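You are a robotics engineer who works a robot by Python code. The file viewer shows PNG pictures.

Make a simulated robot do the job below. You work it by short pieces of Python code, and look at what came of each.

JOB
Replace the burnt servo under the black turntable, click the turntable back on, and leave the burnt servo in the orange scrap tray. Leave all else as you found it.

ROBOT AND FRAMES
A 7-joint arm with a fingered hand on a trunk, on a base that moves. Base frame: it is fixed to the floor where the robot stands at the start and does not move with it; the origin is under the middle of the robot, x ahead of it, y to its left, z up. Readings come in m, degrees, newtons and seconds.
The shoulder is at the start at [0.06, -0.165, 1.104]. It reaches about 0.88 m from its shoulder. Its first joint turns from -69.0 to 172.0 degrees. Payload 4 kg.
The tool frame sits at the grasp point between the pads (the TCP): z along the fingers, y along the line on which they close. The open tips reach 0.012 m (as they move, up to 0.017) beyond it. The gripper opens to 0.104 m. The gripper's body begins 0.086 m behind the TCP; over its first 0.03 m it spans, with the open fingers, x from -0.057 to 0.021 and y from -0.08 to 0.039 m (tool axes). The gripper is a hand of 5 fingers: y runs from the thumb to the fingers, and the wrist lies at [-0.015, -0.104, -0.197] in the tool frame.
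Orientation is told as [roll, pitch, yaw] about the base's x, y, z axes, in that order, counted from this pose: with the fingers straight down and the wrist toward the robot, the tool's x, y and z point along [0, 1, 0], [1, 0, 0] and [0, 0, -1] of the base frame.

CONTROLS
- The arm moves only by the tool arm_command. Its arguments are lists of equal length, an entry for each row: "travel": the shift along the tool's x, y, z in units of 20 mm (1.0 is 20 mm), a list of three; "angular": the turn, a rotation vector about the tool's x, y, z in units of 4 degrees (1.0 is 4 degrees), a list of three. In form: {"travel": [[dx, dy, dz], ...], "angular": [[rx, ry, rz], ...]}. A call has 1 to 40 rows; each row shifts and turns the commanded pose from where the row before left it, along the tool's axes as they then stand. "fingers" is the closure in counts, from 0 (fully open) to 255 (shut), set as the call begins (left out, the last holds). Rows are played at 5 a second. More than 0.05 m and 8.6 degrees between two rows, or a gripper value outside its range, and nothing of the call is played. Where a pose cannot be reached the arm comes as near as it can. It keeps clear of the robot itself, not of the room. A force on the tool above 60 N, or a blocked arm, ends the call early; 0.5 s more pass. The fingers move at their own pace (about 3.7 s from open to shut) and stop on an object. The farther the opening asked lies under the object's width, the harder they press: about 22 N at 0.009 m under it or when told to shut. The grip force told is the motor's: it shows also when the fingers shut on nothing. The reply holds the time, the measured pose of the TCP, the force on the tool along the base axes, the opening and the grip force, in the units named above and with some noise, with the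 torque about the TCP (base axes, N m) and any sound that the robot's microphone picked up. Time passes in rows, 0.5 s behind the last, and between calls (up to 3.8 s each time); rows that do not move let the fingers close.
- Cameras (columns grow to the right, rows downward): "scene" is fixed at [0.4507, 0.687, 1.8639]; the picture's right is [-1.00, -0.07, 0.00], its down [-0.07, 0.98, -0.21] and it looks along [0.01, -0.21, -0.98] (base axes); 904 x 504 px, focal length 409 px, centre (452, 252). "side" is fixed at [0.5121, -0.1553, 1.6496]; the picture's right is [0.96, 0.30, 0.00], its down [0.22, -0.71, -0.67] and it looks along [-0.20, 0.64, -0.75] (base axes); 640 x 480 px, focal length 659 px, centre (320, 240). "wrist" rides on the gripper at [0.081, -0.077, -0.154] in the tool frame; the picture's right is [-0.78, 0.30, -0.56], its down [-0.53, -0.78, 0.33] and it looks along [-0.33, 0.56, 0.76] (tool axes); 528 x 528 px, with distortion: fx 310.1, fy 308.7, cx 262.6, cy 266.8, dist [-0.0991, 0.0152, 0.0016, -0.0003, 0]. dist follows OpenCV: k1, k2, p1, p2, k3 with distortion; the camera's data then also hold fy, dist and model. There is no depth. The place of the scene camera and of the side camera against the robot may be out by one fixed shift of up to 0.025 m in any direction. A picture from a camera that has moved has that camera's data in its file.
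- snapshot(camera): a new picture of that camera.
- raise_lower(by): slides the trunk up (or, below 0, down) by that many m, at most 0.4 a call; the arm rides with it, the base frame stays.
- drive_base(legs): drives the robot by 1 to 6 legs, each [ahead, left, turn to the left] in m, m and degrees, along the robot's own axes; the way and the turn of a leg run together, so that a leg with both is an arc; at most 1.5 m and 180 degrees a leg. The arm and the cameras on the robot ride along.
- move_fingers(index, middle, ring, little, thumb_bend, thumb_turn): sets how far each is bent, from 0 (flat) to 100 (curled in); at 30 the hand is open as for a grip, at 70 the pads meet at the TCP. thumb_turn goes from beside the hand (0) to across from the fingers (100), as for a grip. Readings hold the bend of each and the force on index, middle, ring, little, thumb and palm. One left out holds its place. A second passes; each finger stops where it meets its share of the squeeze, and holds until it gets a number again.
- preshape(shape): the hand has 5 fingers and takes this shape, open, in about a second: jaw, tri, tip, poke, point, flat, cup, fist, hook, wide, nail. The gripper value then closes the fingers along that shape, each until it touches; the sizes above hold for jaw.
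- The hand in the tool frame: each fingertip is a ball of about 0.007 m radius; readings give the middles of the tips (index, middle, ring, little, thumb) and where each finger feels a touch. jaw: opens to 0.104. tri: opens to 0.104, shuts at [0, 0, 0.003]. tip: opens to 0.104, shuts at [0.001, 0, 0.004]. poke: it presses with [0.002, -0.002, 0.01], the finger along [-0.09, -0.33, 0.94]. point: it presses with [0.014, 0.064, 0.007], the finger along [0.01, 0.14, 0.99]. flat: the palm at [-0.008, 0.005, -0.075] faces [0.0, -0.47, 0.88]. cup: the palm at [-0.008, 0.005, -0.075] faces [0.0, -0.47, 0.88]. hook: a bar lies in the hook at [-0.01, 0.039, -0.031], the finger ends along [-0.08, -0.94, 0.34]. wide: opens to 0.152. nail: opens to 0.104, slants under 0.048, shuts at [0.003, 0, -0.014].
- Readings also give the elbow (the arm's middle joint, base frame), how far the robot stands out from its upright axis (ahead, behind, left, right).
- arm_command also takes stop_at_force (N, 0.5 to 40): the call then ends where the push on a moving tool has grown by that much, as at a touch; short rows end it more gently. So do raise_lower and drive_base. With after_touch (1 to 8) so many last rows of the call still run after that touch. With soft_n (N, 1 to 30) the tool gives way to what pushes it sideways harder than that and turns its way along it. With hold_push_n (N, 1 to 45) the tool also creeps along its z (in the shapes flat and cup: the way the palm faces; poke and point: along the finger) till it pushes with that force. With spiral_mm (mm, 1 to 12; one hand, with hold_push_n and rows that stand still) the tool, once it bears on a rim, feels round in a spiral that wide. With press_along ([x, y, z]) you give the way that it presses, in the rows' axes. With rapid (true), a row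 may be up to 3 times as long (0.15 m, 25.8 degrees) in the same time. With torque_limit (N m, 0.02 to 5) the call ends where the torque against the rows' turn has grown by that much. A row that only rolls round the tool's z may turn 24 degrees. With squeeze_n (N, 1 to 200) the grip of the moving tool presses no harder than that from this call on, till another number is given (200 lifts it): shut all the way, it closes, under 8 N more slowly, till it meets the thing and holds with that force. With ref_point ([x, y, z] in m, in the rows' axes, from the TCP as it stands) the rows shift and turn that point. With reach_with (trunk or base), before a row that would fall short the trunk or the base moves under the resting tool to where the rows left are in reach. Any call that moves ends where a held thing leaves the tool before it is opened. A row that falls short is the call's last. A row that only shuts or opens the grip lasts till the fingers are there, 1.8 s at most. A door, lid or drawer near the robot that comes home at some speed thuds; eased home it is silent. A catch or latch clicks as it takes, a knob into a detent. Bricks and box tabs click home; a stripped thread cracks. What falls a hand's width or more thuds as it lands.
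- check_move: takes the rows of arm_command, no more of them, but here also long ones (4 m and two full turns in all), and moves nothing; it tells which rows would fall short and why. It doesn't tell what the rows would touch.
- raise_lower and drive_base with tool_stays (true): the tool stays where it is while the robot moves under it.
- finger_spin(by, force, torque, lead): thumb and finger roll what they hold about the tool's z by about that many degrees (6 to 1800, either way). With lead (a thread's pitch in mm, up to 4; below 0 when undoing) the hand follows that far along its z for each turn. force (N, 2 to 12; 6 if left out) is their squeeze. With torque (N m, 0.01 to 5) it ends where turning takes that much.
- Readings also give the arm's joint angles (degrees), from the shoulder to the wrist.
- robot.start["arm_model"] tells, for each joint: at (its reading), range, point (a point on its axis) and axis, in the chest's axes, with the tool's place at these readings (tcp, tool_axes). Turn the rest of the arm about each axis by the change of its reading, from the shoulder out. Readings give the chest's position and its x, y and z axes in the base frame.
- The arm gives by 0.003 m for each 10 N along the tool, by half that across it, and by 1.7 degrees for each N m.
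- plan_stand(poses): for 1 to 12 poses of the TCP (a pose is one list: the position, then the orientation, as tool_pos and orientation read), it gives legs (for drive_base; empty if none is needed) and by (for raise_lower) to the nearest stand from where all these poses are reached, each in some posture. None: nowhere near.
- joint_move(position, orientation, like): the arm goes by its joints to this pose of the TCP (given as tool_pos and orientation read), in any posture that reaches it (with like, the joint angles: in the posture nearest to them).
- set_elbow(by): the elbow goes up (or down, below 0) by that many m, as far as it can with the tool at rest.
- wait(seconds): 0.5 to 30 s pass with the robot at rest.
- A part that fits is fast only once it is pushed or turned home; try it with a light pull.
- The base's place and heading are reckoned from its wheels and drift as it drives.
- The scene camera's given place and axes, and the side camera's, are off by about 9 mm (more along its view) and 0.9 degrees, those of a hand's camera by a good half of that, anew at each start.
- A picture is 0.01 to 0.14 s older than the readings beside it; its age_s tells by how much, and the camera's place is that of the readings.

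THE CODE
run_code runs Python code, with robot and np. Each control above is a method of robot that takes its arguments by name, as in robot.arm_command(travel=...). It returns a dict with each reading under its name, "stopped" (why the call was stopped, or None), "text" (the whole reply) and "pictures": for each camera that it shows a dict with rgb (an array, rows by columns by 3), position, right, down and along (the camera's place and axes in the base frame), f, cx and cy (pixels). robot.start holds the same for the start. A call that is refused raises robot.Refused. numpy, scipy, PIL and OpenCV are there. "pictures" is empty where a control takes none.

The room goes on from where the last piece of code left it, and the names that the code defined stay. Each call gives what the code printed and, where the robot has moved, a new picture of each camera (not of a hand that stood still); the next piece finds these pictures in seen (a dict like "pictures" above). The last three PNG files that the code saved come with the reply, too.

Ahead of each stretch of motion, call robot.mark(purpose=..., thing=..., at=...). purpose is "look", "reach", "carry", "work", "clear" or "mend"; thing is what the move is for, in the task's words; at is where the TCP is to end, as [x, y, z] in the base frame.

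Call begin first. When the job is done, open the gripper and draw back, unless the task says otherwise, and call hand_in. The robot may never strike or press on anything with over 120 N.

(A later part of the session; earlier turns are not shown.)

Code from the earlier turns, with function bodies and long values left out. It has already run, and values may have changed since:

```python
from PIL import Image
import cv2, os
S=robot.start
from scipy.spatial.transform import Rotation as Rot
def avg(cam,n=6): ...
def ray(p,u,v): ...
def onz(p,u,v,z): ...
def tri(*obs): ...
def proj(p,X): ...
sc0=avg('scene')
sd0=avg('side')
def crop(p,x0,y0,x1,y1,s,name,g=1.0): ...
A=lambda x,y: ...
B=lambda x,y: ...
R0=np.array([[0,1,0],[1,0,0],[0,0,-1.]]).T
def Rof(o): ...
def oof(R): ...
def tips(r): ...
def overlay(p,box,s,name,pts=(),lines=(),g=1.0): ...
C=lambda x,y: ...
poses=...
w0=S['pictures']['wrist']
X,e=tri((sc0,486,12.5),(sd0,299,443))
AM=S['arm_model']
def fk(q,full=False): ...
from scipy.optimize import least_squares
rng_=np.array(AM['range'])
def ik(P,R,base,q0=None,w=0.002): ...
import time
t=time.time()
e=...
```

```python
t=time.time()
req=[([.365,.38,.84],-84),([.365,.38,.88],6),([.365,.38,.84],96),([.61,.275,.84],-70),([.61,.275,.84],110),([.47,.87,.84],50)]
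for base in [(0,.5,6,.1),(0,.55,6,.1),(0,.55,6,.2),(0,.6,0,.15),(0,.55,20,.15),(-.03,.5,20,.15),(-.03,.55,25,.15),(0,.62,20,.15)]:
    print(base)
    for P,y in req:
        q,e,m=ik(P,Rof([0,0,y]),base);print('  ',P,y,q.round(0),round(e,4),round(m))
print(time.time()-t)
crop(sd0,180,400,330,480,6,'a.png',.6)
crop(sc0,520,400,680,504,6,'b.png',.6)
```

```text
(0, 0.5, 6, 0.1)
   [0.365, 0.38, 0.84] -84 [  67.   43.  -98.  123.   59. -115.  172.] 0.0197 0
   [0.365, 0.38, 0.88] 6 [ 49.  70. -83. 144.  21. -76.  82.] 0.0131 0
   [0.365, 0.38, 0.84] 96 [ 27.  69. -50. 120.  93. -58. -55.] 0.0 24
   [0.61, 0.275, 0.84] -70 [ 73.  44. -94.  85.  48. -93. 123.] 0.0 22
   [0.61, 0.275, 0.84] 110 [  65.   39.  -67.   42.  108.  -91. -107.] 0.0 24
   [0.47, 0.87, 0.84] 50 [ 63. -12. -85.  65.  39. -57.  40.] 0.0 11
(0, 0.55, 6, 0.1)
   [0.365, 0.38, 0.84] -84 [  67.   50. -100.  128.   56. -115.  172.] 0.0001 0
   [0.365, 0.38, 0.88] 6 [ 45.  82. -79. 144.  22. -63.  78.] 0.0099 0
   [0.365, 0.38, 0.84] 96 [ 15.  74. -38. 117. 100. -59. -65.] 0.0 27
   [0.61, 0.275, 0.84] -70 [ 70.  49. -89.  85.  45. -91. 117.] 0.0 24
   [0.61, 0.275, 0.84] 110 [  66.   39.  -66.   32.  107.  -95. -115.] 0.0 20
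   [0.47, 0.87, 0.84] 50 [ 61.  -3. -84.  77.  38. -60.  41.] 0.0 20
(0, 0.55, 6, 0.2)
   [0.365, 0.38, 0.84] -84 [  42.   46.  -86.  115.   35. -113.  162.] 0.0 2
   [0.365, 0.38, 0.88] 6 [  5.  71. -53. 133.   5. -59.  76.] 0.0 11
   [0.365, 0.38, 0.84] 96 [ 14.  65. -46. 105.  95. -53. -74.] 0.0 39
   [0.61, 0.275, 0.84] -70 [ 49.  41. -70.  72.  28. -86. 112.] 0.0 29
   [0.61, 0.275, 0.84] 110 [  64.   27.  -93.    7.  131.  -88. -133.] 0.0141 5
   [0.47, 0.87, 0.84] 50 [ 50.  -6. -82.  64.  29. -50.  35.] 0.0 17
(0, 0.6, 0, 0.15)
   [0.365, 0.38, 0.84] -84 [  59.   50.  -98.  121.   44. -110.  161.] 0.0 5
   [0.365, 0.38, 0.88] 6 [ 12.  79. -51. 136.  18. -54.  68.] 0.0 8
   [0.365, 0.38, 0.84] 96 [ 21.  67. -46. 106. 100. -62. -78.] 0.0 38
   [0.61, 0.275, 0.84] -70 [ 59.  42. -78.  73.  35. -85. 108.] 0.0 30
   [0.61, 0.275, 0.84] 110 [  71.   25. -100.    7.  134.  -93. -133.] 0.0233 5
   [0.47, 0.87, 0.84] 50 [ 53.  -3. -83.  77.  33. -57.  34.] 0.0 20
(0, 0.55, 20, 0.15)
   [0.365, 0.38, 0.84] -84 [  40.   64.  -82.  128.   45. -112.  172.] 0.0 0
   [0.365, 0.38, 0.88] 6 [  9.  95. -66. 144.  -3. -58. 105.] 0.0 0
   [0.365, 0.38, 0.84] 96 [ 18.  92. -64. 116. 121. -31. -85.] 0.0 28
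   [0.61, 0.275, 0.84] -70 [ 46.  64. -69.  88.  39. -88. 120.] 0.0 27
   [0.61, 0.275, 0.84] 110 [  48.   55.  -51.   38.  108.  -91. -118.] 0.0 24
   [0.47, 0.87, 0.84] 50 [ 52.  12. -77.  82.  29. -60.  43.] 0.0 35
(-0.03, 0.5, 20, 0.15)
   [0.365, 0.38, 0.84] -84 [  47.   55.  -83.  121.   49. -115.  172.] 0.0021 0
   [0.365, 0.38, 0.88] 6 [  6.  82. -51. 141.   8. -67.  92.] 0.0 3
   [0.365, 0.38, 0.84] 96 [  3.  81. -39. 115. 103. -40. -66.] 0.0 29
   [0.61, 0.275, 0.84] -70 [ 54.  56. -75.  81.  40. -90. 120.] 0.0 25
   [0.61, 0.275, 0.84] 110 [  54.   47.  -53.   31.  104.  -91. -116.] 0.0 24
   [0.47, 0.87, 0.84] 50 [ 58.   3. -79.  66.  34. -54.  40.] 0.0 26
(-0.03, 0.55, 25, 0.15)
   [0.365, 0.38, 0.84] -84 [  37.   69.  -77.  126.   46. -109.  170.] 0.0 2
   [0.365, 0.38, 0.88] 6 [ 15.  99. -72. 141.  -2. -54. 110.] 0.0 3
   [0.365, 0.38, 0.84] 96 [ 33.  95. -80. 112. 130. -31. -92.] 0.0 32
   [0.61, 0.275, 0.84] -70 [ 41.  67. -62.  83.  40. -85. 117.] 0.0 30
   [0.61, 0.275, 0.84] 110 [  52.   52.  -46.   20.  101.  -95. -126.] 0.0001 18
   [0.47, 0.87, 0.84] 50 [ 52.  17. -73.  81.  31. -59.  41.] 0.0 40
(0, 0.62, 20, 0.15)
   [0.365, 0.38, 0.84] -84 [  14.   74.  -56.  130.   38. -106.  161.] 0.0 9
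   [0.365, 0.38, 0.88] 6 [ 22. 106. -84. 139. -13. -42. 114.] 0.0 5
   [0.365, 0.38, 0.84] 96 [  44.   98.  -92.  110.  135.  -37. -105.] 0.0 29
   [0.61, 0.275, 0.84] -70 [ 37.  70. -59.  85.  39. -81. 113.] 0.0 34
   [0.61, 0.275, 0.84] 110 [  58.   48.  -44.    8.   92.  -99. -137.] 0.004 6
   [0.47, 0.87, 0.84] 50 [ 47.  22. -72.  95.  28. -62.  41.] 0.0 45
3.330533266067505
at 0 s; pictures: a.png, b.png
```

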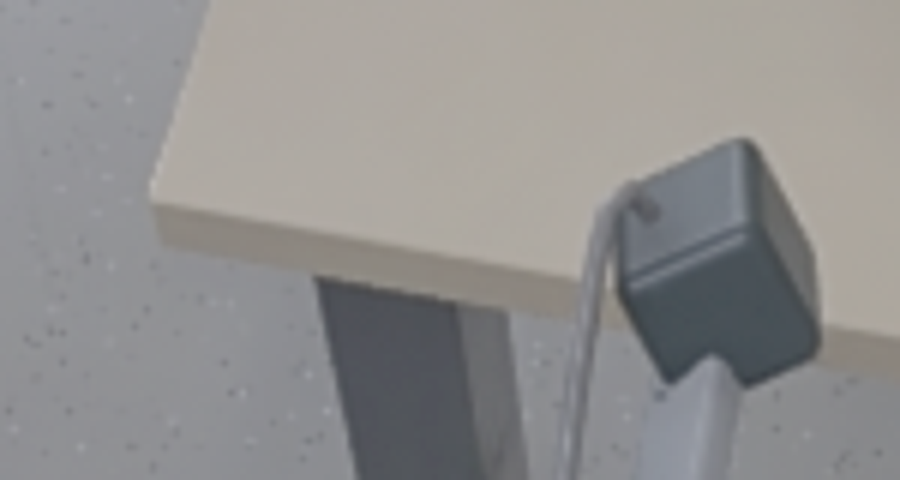

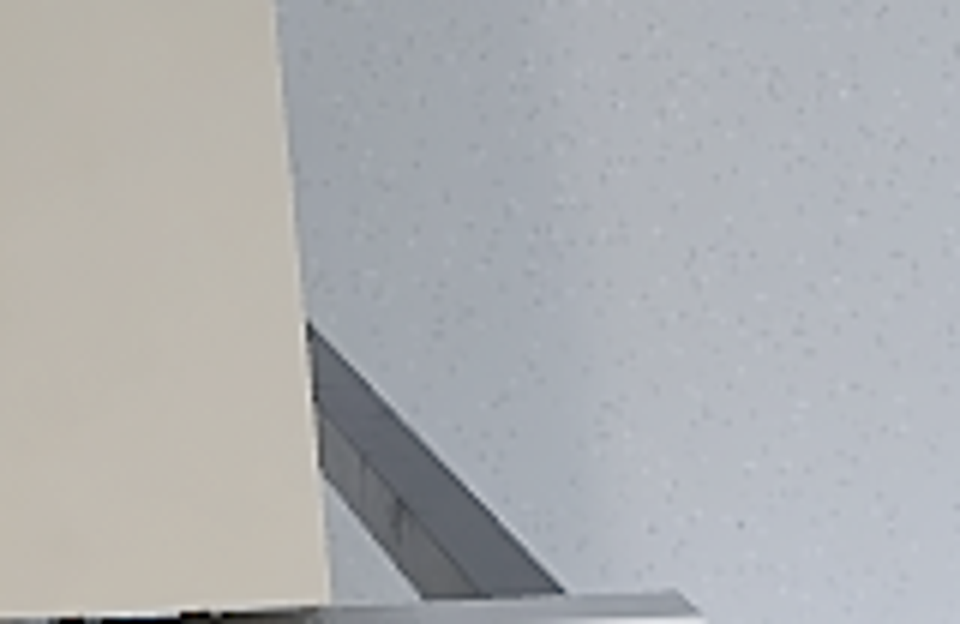

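```python
def show(r,keys=('t','stopped','tool_pos','orientation','ft_force','torque','gripper_width','finger_force','finger forces','bend','fingertips','joint angles')):
    print(r['text'])
robot.mark(purpose='reach',thing='black turntable',at=[0.487,0.53,1.083])
r=robot.raise_lower(by=0.12); print(r['tool_pos'],r['stopped'])
r=robot.drive_base(legs=[[-0.01,0.5,6]]); show(r)
r1=r; w1=avg('wrist',4); sc1=avg('scene',4); sd1=avg('side',4)
crop(w1,0,0,528,528,2,'a.png',.8)
```

```text
[0.5177, -0.024, 1.083] None
t: 5.4
tool_pos: [0.4803, 0.5453, 1.0844]
orientation: [0.1, 0.1, 6.4]
ft_force: [-0.3, 0.1, -0.1]
torque: [0.03, -0.02, 0.03]
gripper_width: 0.1038
finger_force: 0.0
shape: jaw
bend: [30.0, 30.0, 30.0, 30.0, 30.0, 97.0]
finger forces: [0.1, 0.1, 0.0, 0.1, 0.0, 0.0]
fingertips: [[0.0062, 0.0583, 0.0035], [-0.0103, 0.0589, 0.0044], [-0.028, 0.0591, -0.0008], [-0.0429, 0.0571, -0.0193], [-0.0009, -0.059, 0.0024]]
joint angles: [78.6, 32.8, -66.0, 117.6, 51.9, -101.7, 72.1]
elbow: [0.3497, 0.2204, 1.1739]
trunk travel left (down, up): [-0.717, 0.193]
robot x, y, heading: [-0.0343, 0.5134, 6.3]
stands out: [0.593, 0.24, 0.24, 0.41]
chest position: [-0.0332, 0.5099, 1.2227]
chest axes: [[0.9936, 0.1125, -0.0028], [-0.1125, 0.9936, 0.0027], [0.0031, -0.0024, 1.0]]
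at 5 s; pictures: scene, wrist, side, a.png
```

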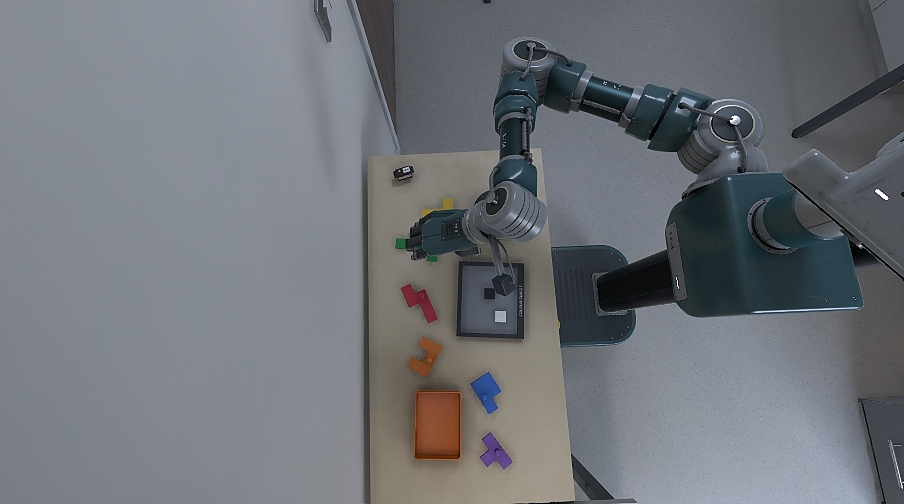

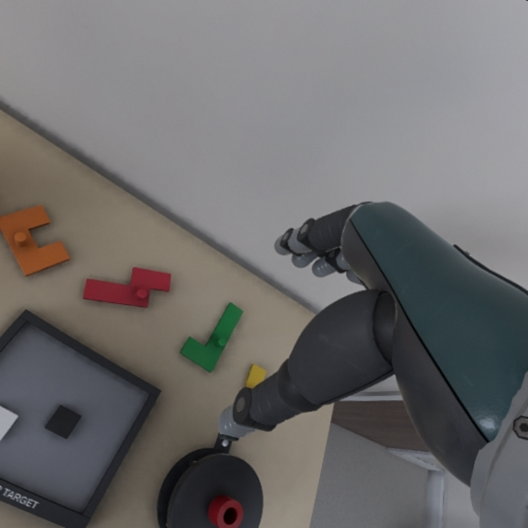

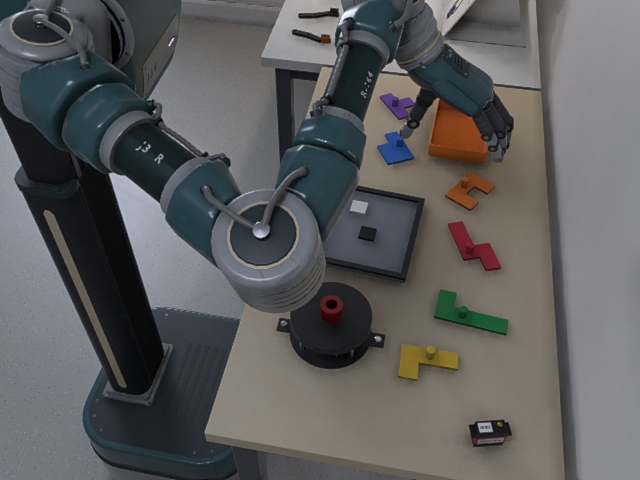

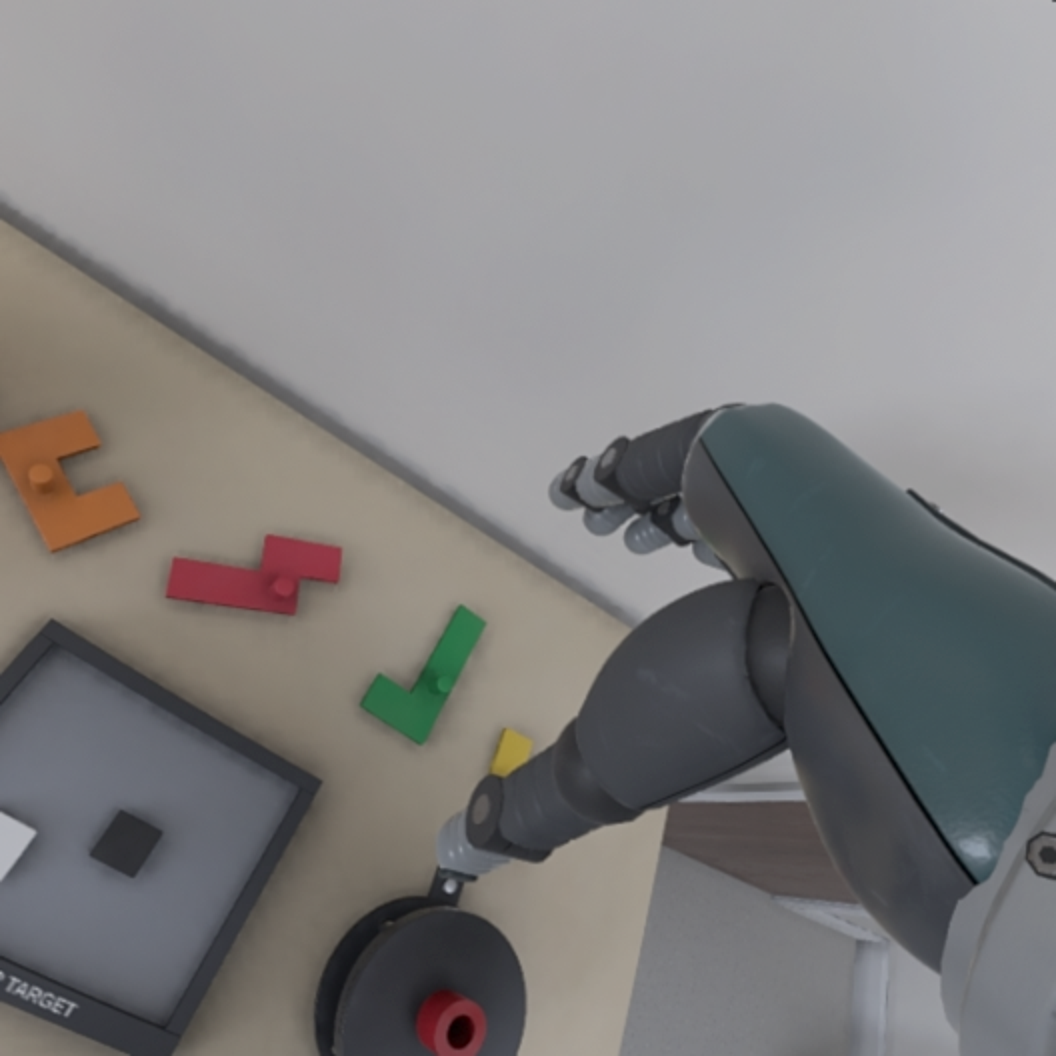

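```python
crop(sc0,385,185,535,385,6,'a.png',.8)
crop(sd0,290,160,520,390,5,'b.png',.8)
crop(w1,0,190,280,528,4,'c.png',.7)
```

```text
at 5 s; pictures: a.png, b.png, c.png
```

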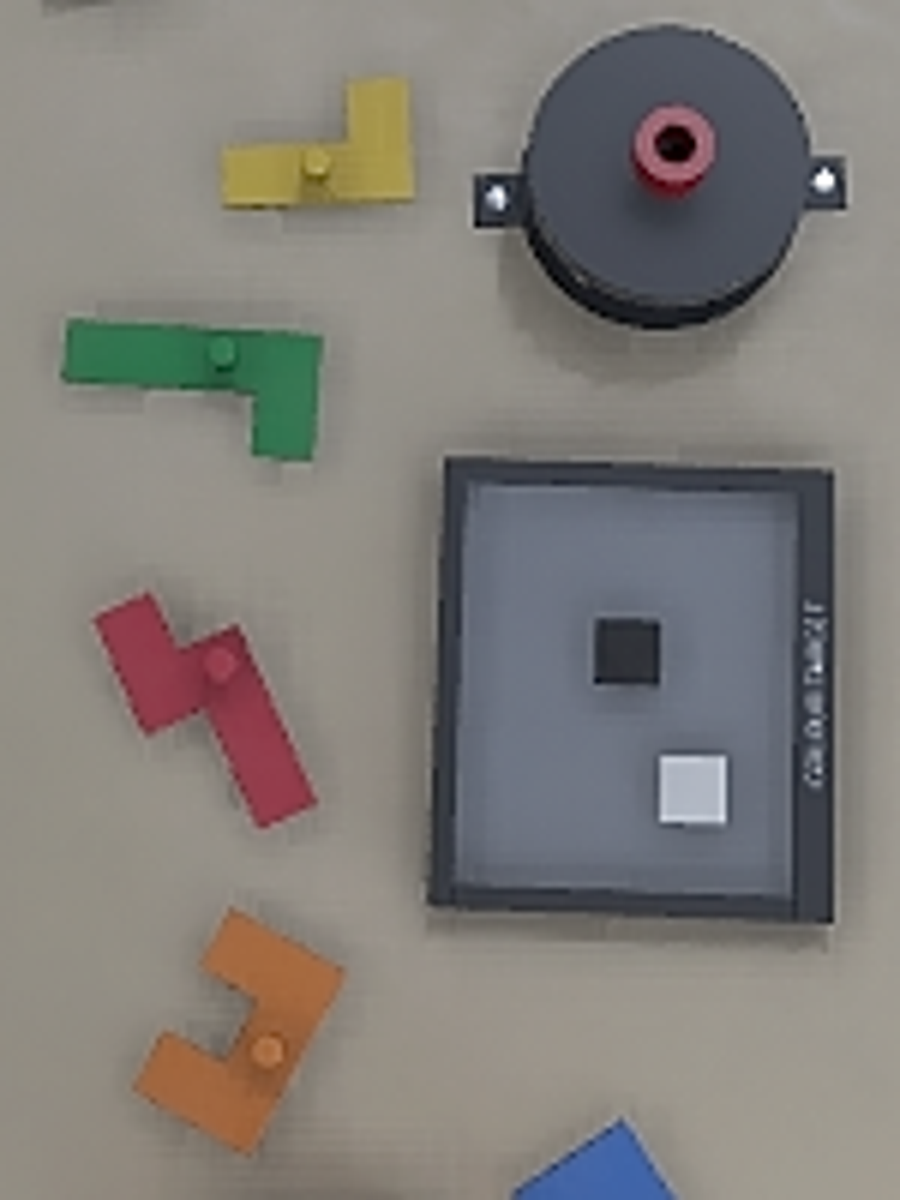

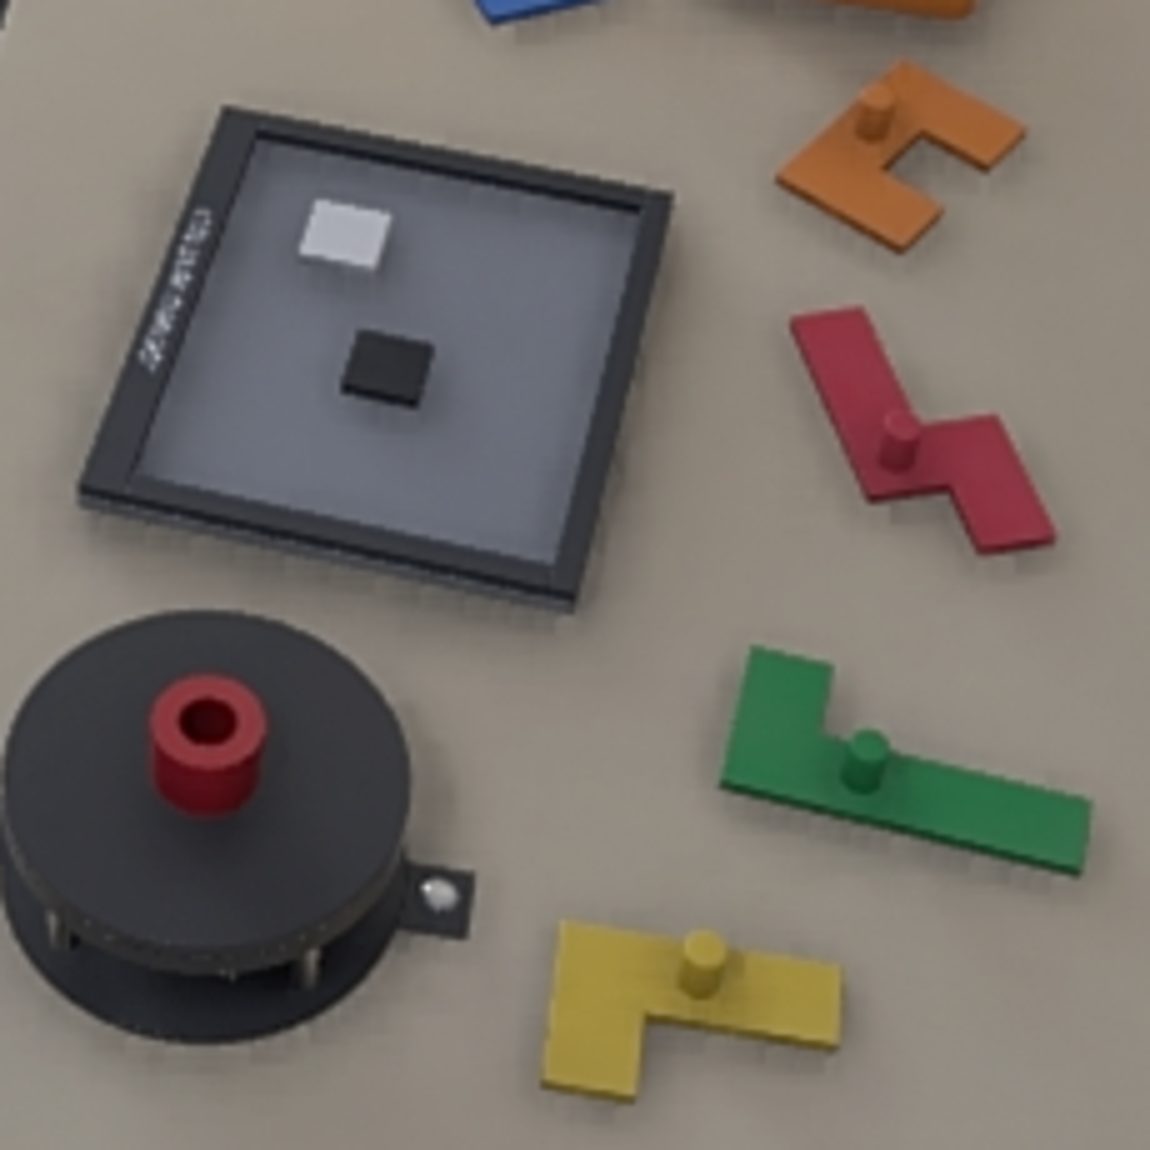

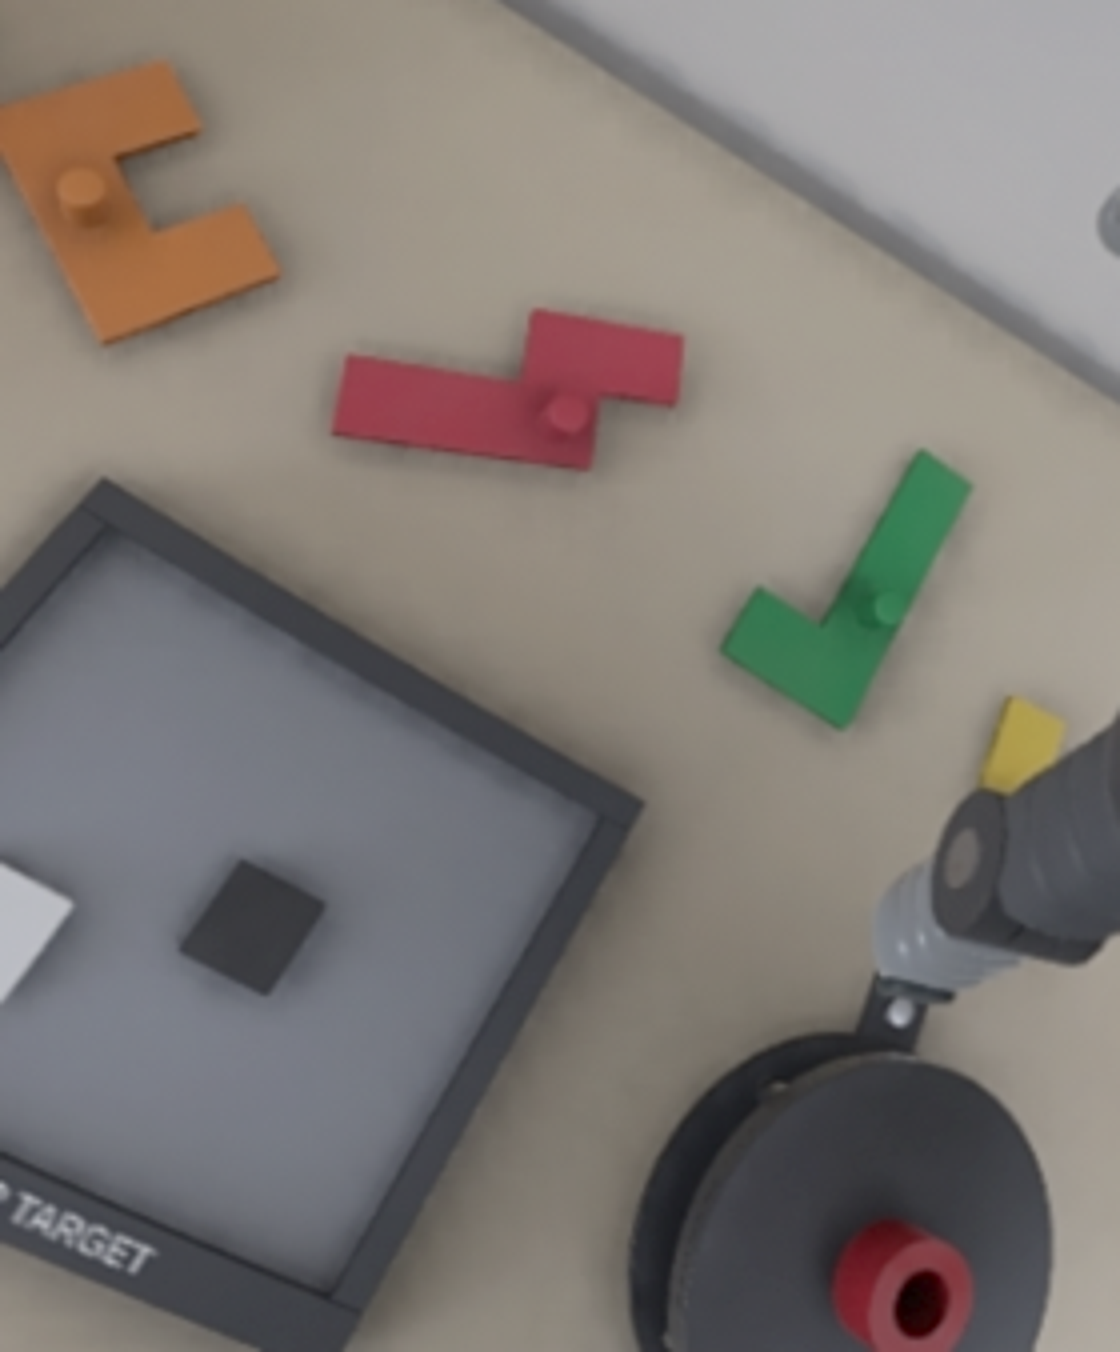

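```python
overlay(sd1,(385,85,530,175),8,'a.png',tips(r1),g=.7)
overlay(w1,(265,215,375,295),10,'b.png',tips(r1),g=.9)
overlay(w1,(205,385,285,455),12,'c.png',tips(r1),g=.8)
print(w1['position'],Rof(r1['orientation']).T@(w1['position']-r1['tool_pos']))
rr=robot.snapshot(camera='wrist');print(rr.keys());print(rr['text'])
```

```text
[0.3943 0.6166 1.2371] [ 0.0807 -0.0778 -0.1524]
dict_keys(['stopped', 'text', 'taken', 'pictures'])
taken
at 5 s; pictures: a.png, b.png, c.png
```

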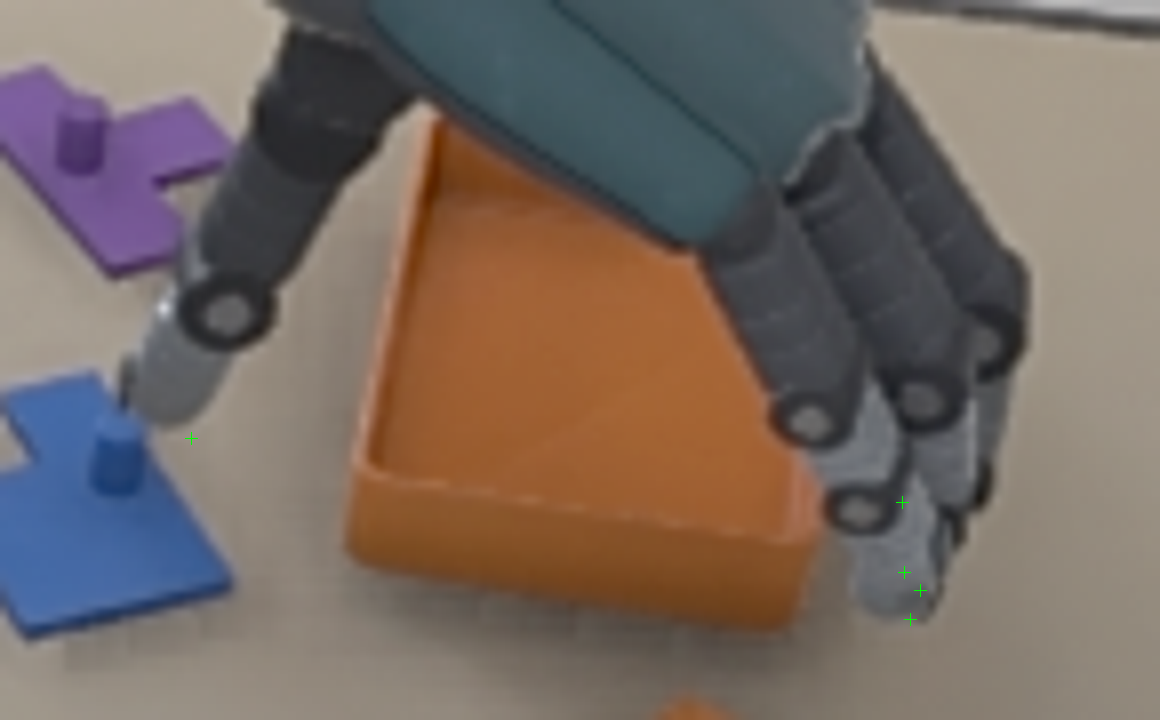

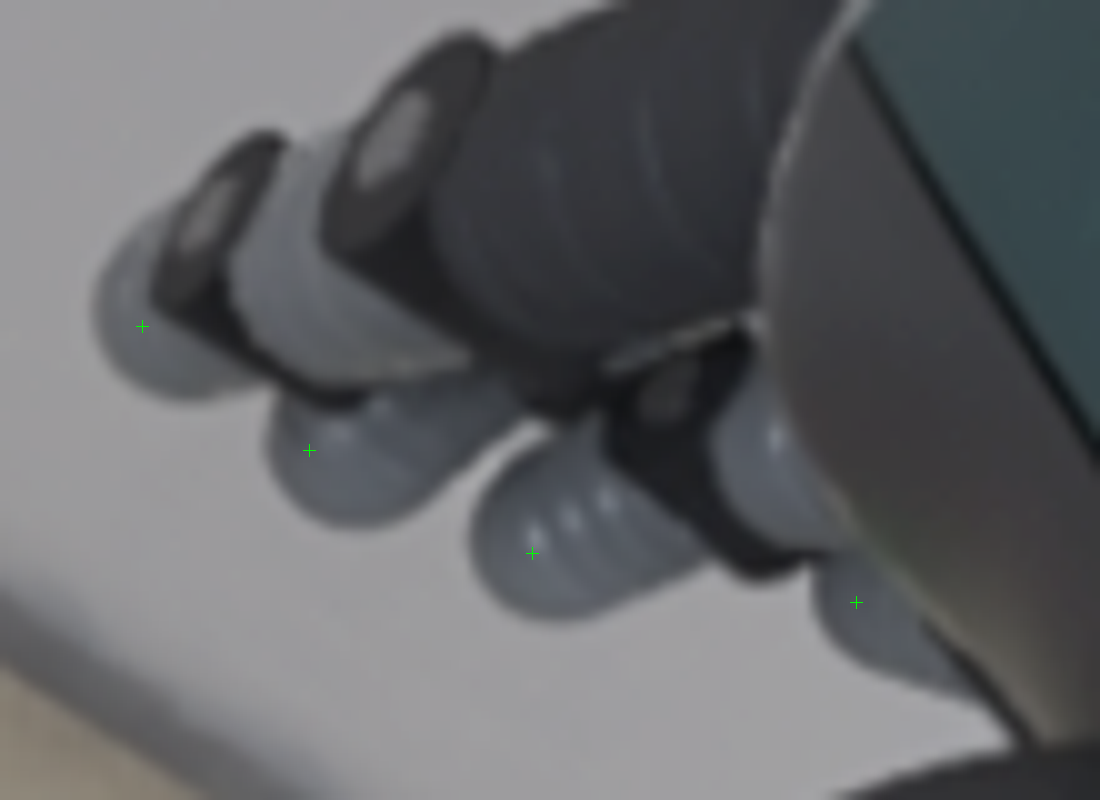

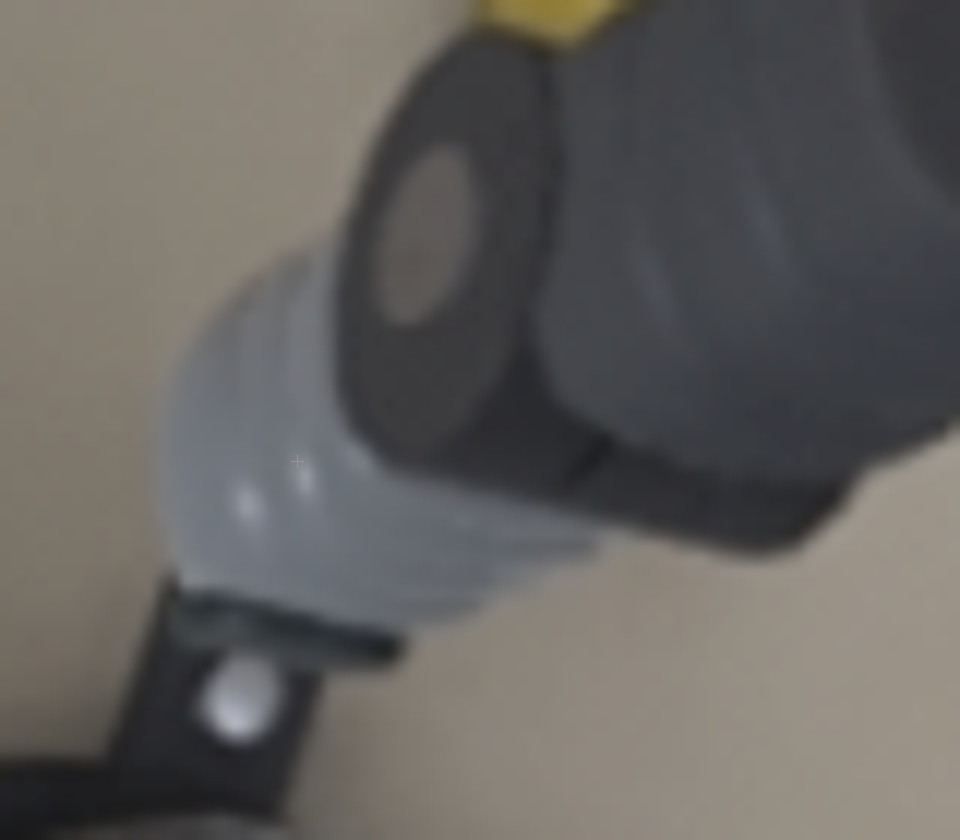

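```python
ps=[robot.snapshot(camera='wrist')['pictures']['wrist'] for _ in range(8)]
for p in ps: print(p['position'],p['along'])
Rt=Rof(S['orientation'])
MP=Rt.T@(w0['position']-S['tool_pos']);MR=Rt.T@np.array([w0['right'],w0['down'],w0['along']]).T
print(MP,MR)
def cv(x0,y0,s): return lambda x,y:(x0+x/s-.5,y0+y/s-.5)
a=cv(385,185,6);b=cv(290,160,5);c=cv(0,190,4)
OBS=[]  # (picture, kind, name, uv)
def add(p,kind,d,f=lambda x,y:(x,y),sig=0.5):
    for n,uv in d.items(): OBS.append((p,kind,n,np.array(f(*uv)),sig))
add(sc0,'scene',dict(hub=(675,144),boltR=(497,198),boltL=(823,181),yk=(316,162),gk=(222,351),rk=(220,662),ok=(267,1052),y1=(223,146),y2=(223,206),y3=(408,77),y4=(347,79),y5=(413,199),g1=(67,319),g2=(62,379),g3=(322,336),g4=(313,461),g5=(251,457),r1=(93,619),r2=(149,592),r3=(147,737),r4=(260,829),r5=(317,802),o1=(231,907),o2=(345,969),o3=(200,964),o4=(132,1086),o5=(164,1031),f1=(445,457),f2=(834,470),f3=(427,905),f4=(834,923),blk=(627,651),wht=(693,789)),a)
add(sd0,'side',dict(hub=(208,720),boltR=(439,894),yk=(705,947),gk=(869,745),rk=(902,423),ok=(876,96),y1=(838,1043),y2=(843,965),y3=(543,1081),y4=(635,1094),y5=(563,921),g1=(1082,866),g2=(1092,800),g3=(721,779),g4=(753,646),g5=(834,663),r1=(1056,537),r2=(980,548),r3=(997,415),r4=(862,306),r5=(790,318),o1=(901,247),o2=(776,177),o3=(943,208),o4=(1027,128),o5=(987,165),f1=(577,590),f2=(80,486),f3=(675,193),f4=(224,105),blk=(388,364),wht=(346,232)),b)
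add(sd0,'side',dict(boltL=(95,253),nspl=(959,657),nlab=(900,669)),B)
add(sc0,'scene',dict(nspl=(235,215),nlab=(279,208)),A)
add(sc0,'scene',dict(t1=(461,391),t2=(416,391),t3=(415,459),t4=(460,459)),sig=1)
add(sd0,'side',dict(t1=(237,510),t2=(697,585),t3=(740,212),t4=(315,148)),C,sig=1)
add(w1,'wrist',dict(hub=(921,1301),boltR=(900,1012),gk=(887,607),rk=(568,414),ok=(81,188),y1=(1067,722),y2=(1013,695),g1=(972,485),g2=(923,449),g3=(846,727),g4=(724,648),g5=(760,587),r1=(684,336),r2=(677,404),r3=(534,309),r4=(347,354),r5=(332,432),o1=(280,272),o2=(104,341),o3=(246,204),o4=(166,60),o5=(201,127),f1=(645,803),f3=(104,478),blk=(253,927)),c)
TIPOBS=[]  # wrist: tool-frame point, uv
ft=np.array(r1['fingertips'])
for i,uv in [(0,(283.3,245.5)),(1,(300.3,258.5)),(2,(320.5,267.8)),(4,(233.3,422.4))]: TIPOBS.append((ft[i],np.array(uv)))
FIX=[(sd0,'side',tips(r1)[4],np.array(cv(385,85,8)(168,388))),(sd0,'side',tips(r1)[2],np.array(cv(385,85,8)(893,580)))]
def camR(p): return np.array([p['right'],p['down'],p['along']]).T
def corr(p,x):
    q=dict(p);U,_,Vt=np.linalg.svd(camR(p));Rc=U@Vt
    q['position']=np.array(p['position'])+Rc@x[:3]
    Rn=Rc@Rot.from_rotvec(x[3:6]).as_matrix()
    q['right'],q['down'],q['along']=Rn.T
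    return q
wt=dict(w0);wt['position']=MP;wt['right'],wt['down'],wt['along']=MR.T
CX={k:np.zeros(6) for k in('scene','side','wrist')};LM={}
EXTRA=[]
def ba():
    names=sorted({o[2] for o in OBS if sum(q[2]==o[2] for q in OBS)>1})
    for n in names:
        if n not in LM: LM[n]=tri(*[(corr(o[0],CX[o[1]]),*o[3]) for o in OBS if o[2]==n])[0]
    pics=[]
    for o in OBS:
        if not any(o[0] is p for p,_ in pics): pics.append((o[0],o[1]))
    groups=[[o for o in OBS if o[0] is p and o[2] in names] for p,_ in pics]
    idx=[[names.index(o[2]) for o in g] for g in groups]
    wi=[i for i,(p,k) in enumerate(pics) if k=='wrist']
    flat=[i for i,n in enumerate(names) if n[0] in'ygro' and n[1:].isdigit()]
    nl=len(names)*3
    def f(x):
        cx=dict(scene=x[:6],side=x[6:12],wrist=x[12:18]);L=x[18:18+nl].reshape(-1,3);E=x[18+nl:].reshape(-1,6);res=[]
        for i,((p,k),g,ix) in enumerate(zip(pics,groups,idx)):
            q=corr(p,cx[k]+(E[wi.index(i)] if k=='wrist' else 0))
            res.append(((proj(q,L[ix])-np.array([o[3] for o in g]))/np.array([o[4] for o in g])[:,None]).ravel())
        res.append(((proj(corr(wt,cx['wrist']),np.array([t[0] for t in TIPOBS]))-np.array([t[1] for t in TIPOBS]))/1.0).ravel())
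        for p,k,X,uv in FIX: res.append((proj(corr(p,cx[k]),X)[0]-uv)/1.2)
        res+= [cx['scene']/np.r_[[.025]*3,[.02]*3],cx['side']/np.r_[[.025]*3,[.02]*3],cx['wrist']/np.r_[[.003]*3,[.006]*3]]
        res.append((camR(sc0)@cx['scene'][:3]-camR(sd0)@cx['side'][:3])/.012)
        res.append((E/np.r_[[.0005]*3,[.0012]*3]).ravel())
        res.append((L[flat,2]-L[flat,2].mean())/.0005)
        D=dict(zip(names,L))
        for e in EXTRA: res.append(np.atleast_1d(e(D)))
        return np.concatenate(res)
    x0=np.r_[CX['scene'],CX['side'],CX['wrist'],np.array([LM[n] for n in names]).ravel(),np.zeros(6*len(wi))]
    s=least_squares(f,x0,x_scale=.01,loss='soft_l1',f_scale=2,max_nfev=30)
    x=s.x;CX.update(scene=x[:6],side=x[6:12],wrist=x[12:18])
    sd=np.sqrt(np.diag(np.linalg.inv(s.jac.T@s.jac)))
    for i,n in enumerate(names): LM[n]=x[18+3*i:21+3*i]
    print('rms',np.sqrt(np.mean(s.fun**2)),CX,'sd wrist',sd[12:18])
    k=0
    for g in groups:
        for o in g:
            if np.abs(s.fun[k:k+2]).max()>2.5: print('outlier',o[1],o[2],s.fun[k:k+2])
            k+=2
    return {n:sd[18+3*i:21+3*i] for i,n in enumerate(names)}
SD=ba()
for n in LM: print(n,LM[n],SD[n])
```

```text
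[0.3943 0.6166 1.2371] [ 0.5881 -0.2684 -0.763 ]
[0.3943 0.6166 1.2371] [ 0.5881 -0.2684 -0.763 ]
[0.3943 0.6166 1.2371] [ 0.5881 -0.2684 -0.763 ]
[0.3943 0.6166 1.2371] [ 0.5881 -0.2684 -0.763 ]
[0.3943 0.6166 1.2371] [ 0.5881 -0.2684 -0.763 ]
[0.3943 0.6166 1.2371] [ 0.5881 -0.2684 -0.763 ]
[0.3943 0.6166 1.2371] [ 0.5881 -0.2684 -0.763 ]
[0.3943 0.6166 1.2371] [ 0.5881 -0.2684 -0.763 ]
[ 0.0812 -0.0764 -0.1548] [[-0.7765 -0.5356 -0.3322]
 [ 0.2965 -0.7755  0.5574]
 [-0.556   0.3343  0.7608]]
rms 0.34173831960904744 {'scene': array([-0.0032,  0.0112,  0.023 , -0.0143, -0.0053, -0.0018]), 'side': array([ 0.0055,  0.0033,  0.0143, -0.0043,  0.0015, -0.0072]), 'wrist': array([-0.0027,  0.0025,  0.0017, -0.0038, -0.0058,  0.0009])} sd wrist [0.0009 0.0011 0.0011 0.0048 0.0044 0.004 ]
blk [0.3725 0.5902 0.816 ] [0.0015 0.0015 0.0035]
boltL [0.2978 0.3788 0.8097] [0.0023 0.0023 0.0039]
boltR [0.4395 0.3962 0.8077] [0.0016 0.0019 0.0034]
f1 [0.454  0.5138 0.817 ] [0.0014 0.0014 0.0033]
f2 [0.2904 0.5073 0.8164] [0.0021 0.002  0.0038]
f3 [0.4481 0.6987 0.817 ] [0.0015 0.002  0.0037]
f4 [0.2835 0.6944 0.8163] [0.0021 0.0026 0.004 ]
g1 [0.6207 0.4636 0.8082] [0.0021 0.0017 0.0034]
g2 [0.6205 0.4891 0.808 ] [0.0021 0.0016 0.0034]
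g3 [0.5116 0.4626 0.8081] [0.0016 0.0015 0.0033]
g4 [0.5112 0.5162 0.808 ] [0.0016 0.0014 0.0033]
g5 [0.5367 0.5167 0.8081] [0.0017 0.0014 0.0033]
gk [0.5516 0.4762 0.8244] [0.0017 0.0015 0.0032]
hub [0.369  0.3884 0.8758] [0.0016 0.0019 0.0028]
nlab [0.6075 0.2862 0.8393] [0.0023 0.0026 0.0036]
nspl [0.6245 0.293  0.845 ] [0.0024 0.0026 0.0035]
o1 [0.529  0.706  0.8081] [0.0017 0.0021 0.0034]
o2 [0.4805 0.7278 0.8081] [0.0016 0.0022 0.0034]
o3 [0.5403 0.729  0.8082] [0.0018 0.0022 0.0034]
o4 [0.5632 0.78   0.8082] [0.0021 0.0027 0.0034]
o5 [0.5521 0.7566 0.8081] [0.002  0.0025 0.0034]
ok [0.5083 0.7601 0.8259] [0.0018 0.0025 0.0036]
r1 [0.5974 0.5906 0.808 ] [0.002  0.0015 0.0034]
r2 [0.5744 0.578  0.808 ] [0.0019 0.0015 0.0034]
r3 [0.5712 0.6378 0.808 ] [0.0019 0.0017 0.0034]
r4 [0.5202 0.6733 0.8081] [0.0017 0.0018 0.0034]
r5 [0.4974 0.6605 0.808 ] [0.0016 0.0018 0.0034]
rk [0.541  0.6068 0.8263] [0.0016 0.0014 0.0033]
t1 [0.4287 0.8255 0.8359] [0.0023 0.0039 0.0048]
t2 [0.5346 0.8332 0.8346] [0.0025 0.0039 0.0048]
t3 [0.5247 0.9814 0.832 ] [0.0029 0.0055 0.0054]
t4 [0.4203 0.9736 0.8331] [0.0027 0.0055 0.0055]
wht [0.343  0.6445 0.8175] [0.0018 0.0022 0.0038]
y1 [0.561  0.3813 0.8082] [0.0019 0.002  0.0034]
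y2 [0.5579 0.4079 0.8081] [0.0018 0.0018 0.0034]
y3 [0.4827 0.3438 0.8081] [0.0018 0.0022 0.0034]
y4 [0.5087 0.3474 0.8082] [0.0019 0.0021 0.0034]
y5 [0.4764 0.3982 0.808 ] [0.0017 0.0019 0.0034]
yk [0.5183 0.3904 0.8253] [0.0017 0.002  0.0035]
at 5 s; pictures: none, as the robot has not moved
```

```python
def cam(p,k): return corr(p,CX[k])
def circ(c,r,n=60): t=np.linspace(0,2*np.pi,n);return np.array(c)+r*np.c_[np.cos(t),np.sin(t),0*t]
last=r1
def rows_from(P0,R0_,poses):
    tr=[];an=[];P,R=np.array(P0,float),R0_
    for Q,Rq in poses:
        tr.append((R.T@(Q-P)/.02).tolist());an.append((np.degrees(Rot.from_matrix(R.T@Rq).as_rotvec())/4).tolist());P,R=Q,Rq
    return tr,an
def path(P0,o0,wps,step=.03,astep=6.5,smooth=True):
    # wps: list of [x,y,z,roll,pitch,yaw]; rounded corners, eased ends
    W=np.array([list(P0)+list(o0)]+[list(w) for w in wps],float)
    seg=np.maximum(np.linalg.norm(np.diff(W[:,:3],axis=0),axis=1)/step,np.linalg.norm(np.diff(W[:,3:],axis=0),axis=1)/astep)
    s=np.r_[0,np.cumsum(seg)];n=int(np.ceil(s[-1]))
    X=np.array([np.interp(np.linspace(0,s[-1],n+1),s,W[:,k]) for k in range(6)]).T
    if smooth:
        Y=np.r_[X[:1],X,X[-1:],X[-1:]];X=(Y[:-2]+Y[1:-1]+Y[2:])/3
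    else: X=X[1:]
    return [(x[:3],Rof(x[3:])) for x in X]
def brief(r):
    skip=('shape','elbow','trunk','robot x','stands','chest')
    print('\n'.join(l for l in r['text'].split('\n') if not l.startswith(skip)));print('STOPPED:',r['stopped'])
def plan(wps,**k):
    return rows_from(last['tool_pos'],Rof(last['orientation']),path(last['tool_pos'],last['orientation'],wps,**k))
LOG=[]
def cmd(tr,an=None,quiet=False,**k):
    global last
    tr=[list(map(float,t)) for t in tr]
    if an is None: an=[[0,0,0]]*len(tr)
    last=robot.arm_command(travel=tr,angular=an,**k);LOG.append(last)
    if not quiet: brief(last)
    return last
def go(wps,step=.03,astep=6.5,smooth=True,**k):
    tr,an=plan(wps,step=step,astep=astep,smooth=smooth);return cmd(tr,an,**k)
def chk(wps,**k):
    tr,an=plan(wps,**k);c=robot.check_move(travel=tr,angular=an);print(len(tr),c['text']);return c
H=LM['hub']
overlay(cam(sd0,'side'),(270,270,400,380),9,'a.png',[H],[circ(H,.016),circ(H-[0,0,.026],.016),circ(H-[0,0,.026],.058),circ(H-[0,0,.038],.058),circ([H[0],H[1],.807],.06)],g=.6)
c_=chk([[.371,.390,.925,0,0,45]]);print(c_)
```

```text
11 every row is in reach
fingertips at the last pose, as now bent (base frame): [[0.406, 0.438, 0.922], [0.418, 0.426, 0.921], [0.431, 0.414, 0.925], [0.44, 0.402, 0.944], [0.327, 0.351, 0.923]]
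{'stopped': None, 'text': 'every row is in reach\nfingertips at the last pose, as now bent (base frame): [[0.406, 0.438, 0.922], [0.418, 0.426, 0.921], [0.431, 0.414, 0.925], [0.44, 0.402, 0.944], [0.327, 0.351, 0.923]]', 'every row is in reach': '', 'fingertips at the last pose, as now bent (base frame)': [[0.406, 0.438, 0.922], [0.418, 0.426, 0.921], [0.431, 0.414, 0.925], [0.44, 0.402, 0.944], [0.327, 0.351, 0.923]], 'pictures': {}}
at 5 s; pictures: scene, wrist, side, a.png
```

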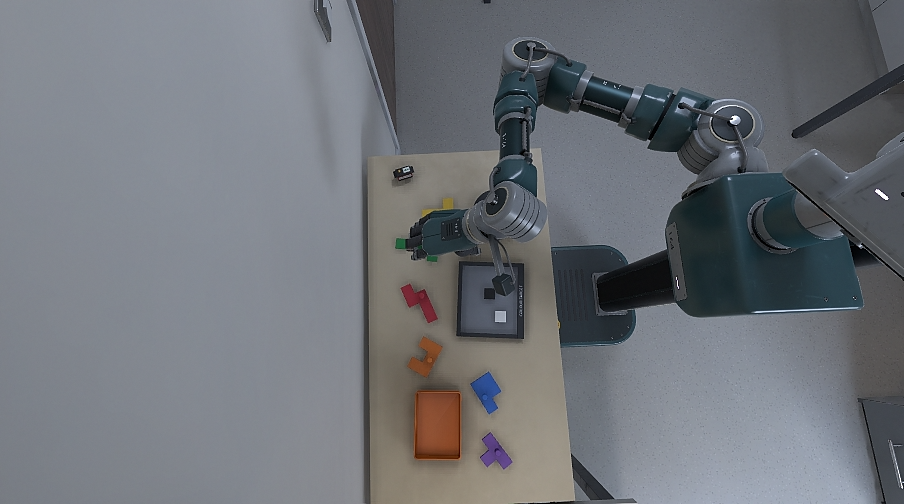

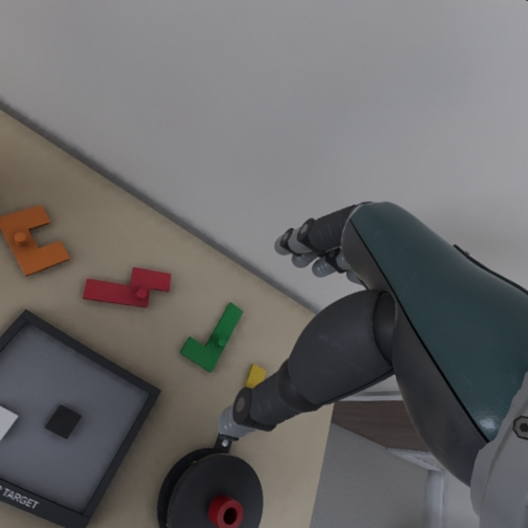

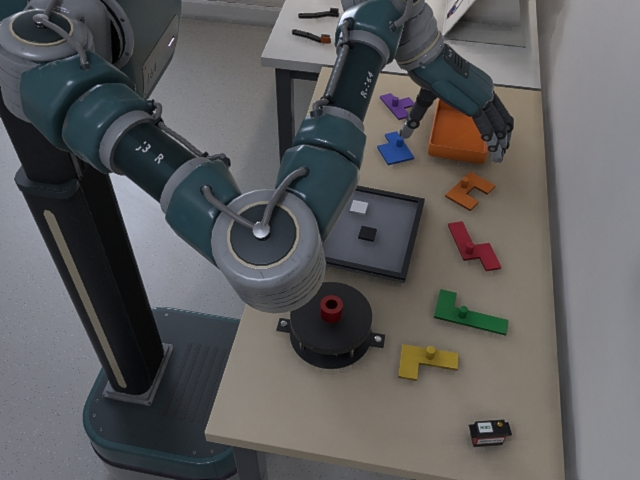

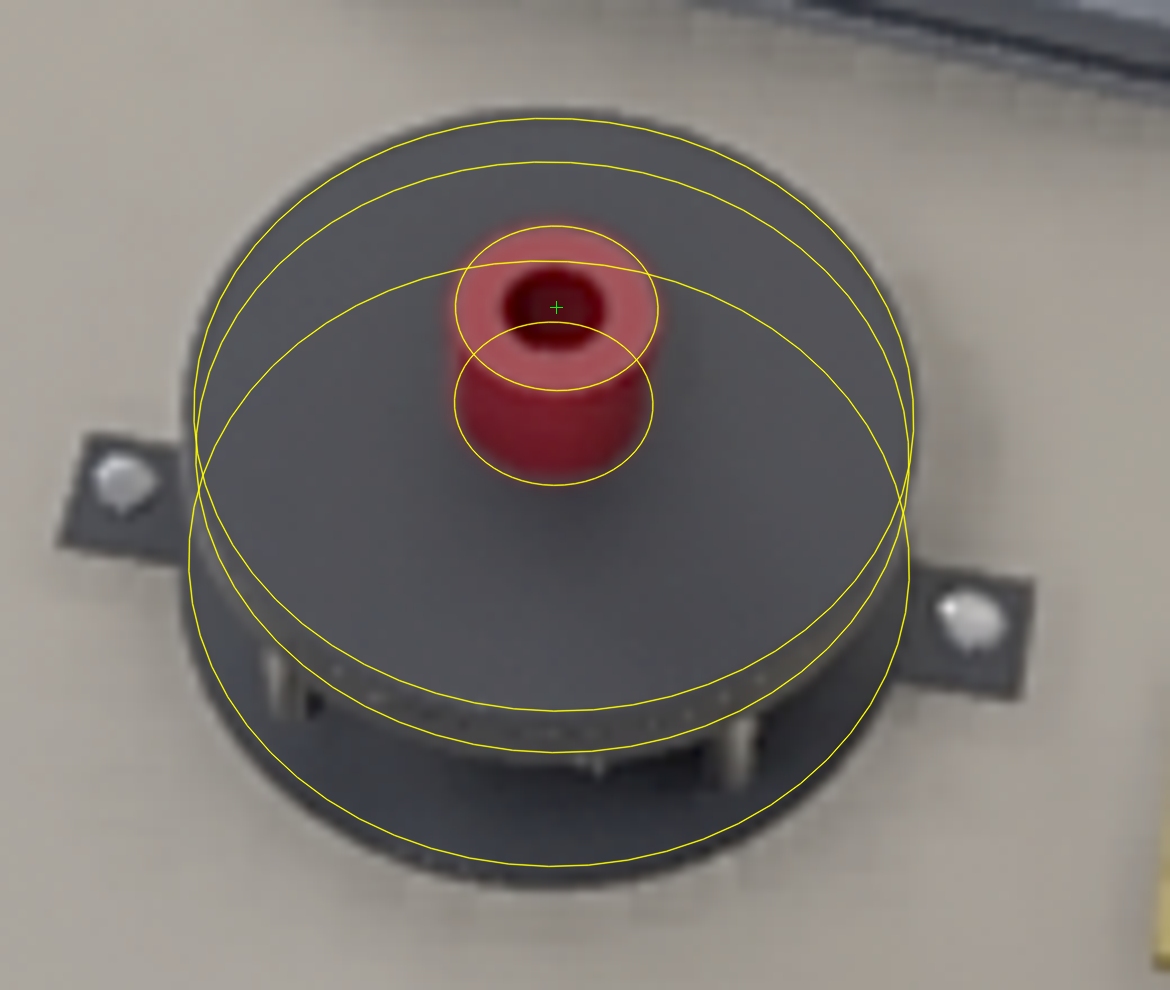

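```python
robot.mark(purpose='reach',thing='black turntable',at=[.368,.390,.868])
last=robot.preshape(shape='tri');print(last['fingertips'])
r2=go([[.368,.390,.915,0,0,45]],fingers=95)
w2=avg('wrist',4)
overlay(cam(w2,'wrist'),(0,0,528,528),2.4,'a.png',list(tips(r2))+[LM[n] for n in LM if n[0] in 'hbfgyn'],[circ(H,.016)],g=.6)
```

```text
[[0.0096, 0.0581, 0.0033], [-0.0093, 0.0585, 0.004], [-0.0249, -0.0064, -0.0512], [-0.0349, -0.0078, -0.0547], [-0.0009, -0.059, 0.0024]]
t: 9.5
tool_pos: [0.3682, 0.3894, 0.9138]
orientation: [0.0, -0.2, 44.9]
ft_force: [0.0, -0.4, -0.2]
torque: [0.0, -0.03, 0.0]
gripper_width: 0.0654
finger_force: 0.1
bend: [45.0, 45.0, 95.0, 96.0, 45.0, 99.0]
finger forces: [0.0, 0.1, 0.1, 0.1, 0.0, 0.0]
fingertips: [[0.0088, 0.0379, 0.0038], [-0.0089, 0.0397, 0.0045], [-0.0256, -0.0074, -0.0553], [-0.0358, -0.0091, -0.0621], [-0.0005, -0.0403, 0.0035]]
joint angles: [48.8, 79.2, -71.1, 135.6, 53.5, -45.7, 25.9]
joints allow a turn about the tool's z of: [120.0, -210.0]
STOPPED: None
at 10 s; pictures: scene, wrist, side, a.png
```

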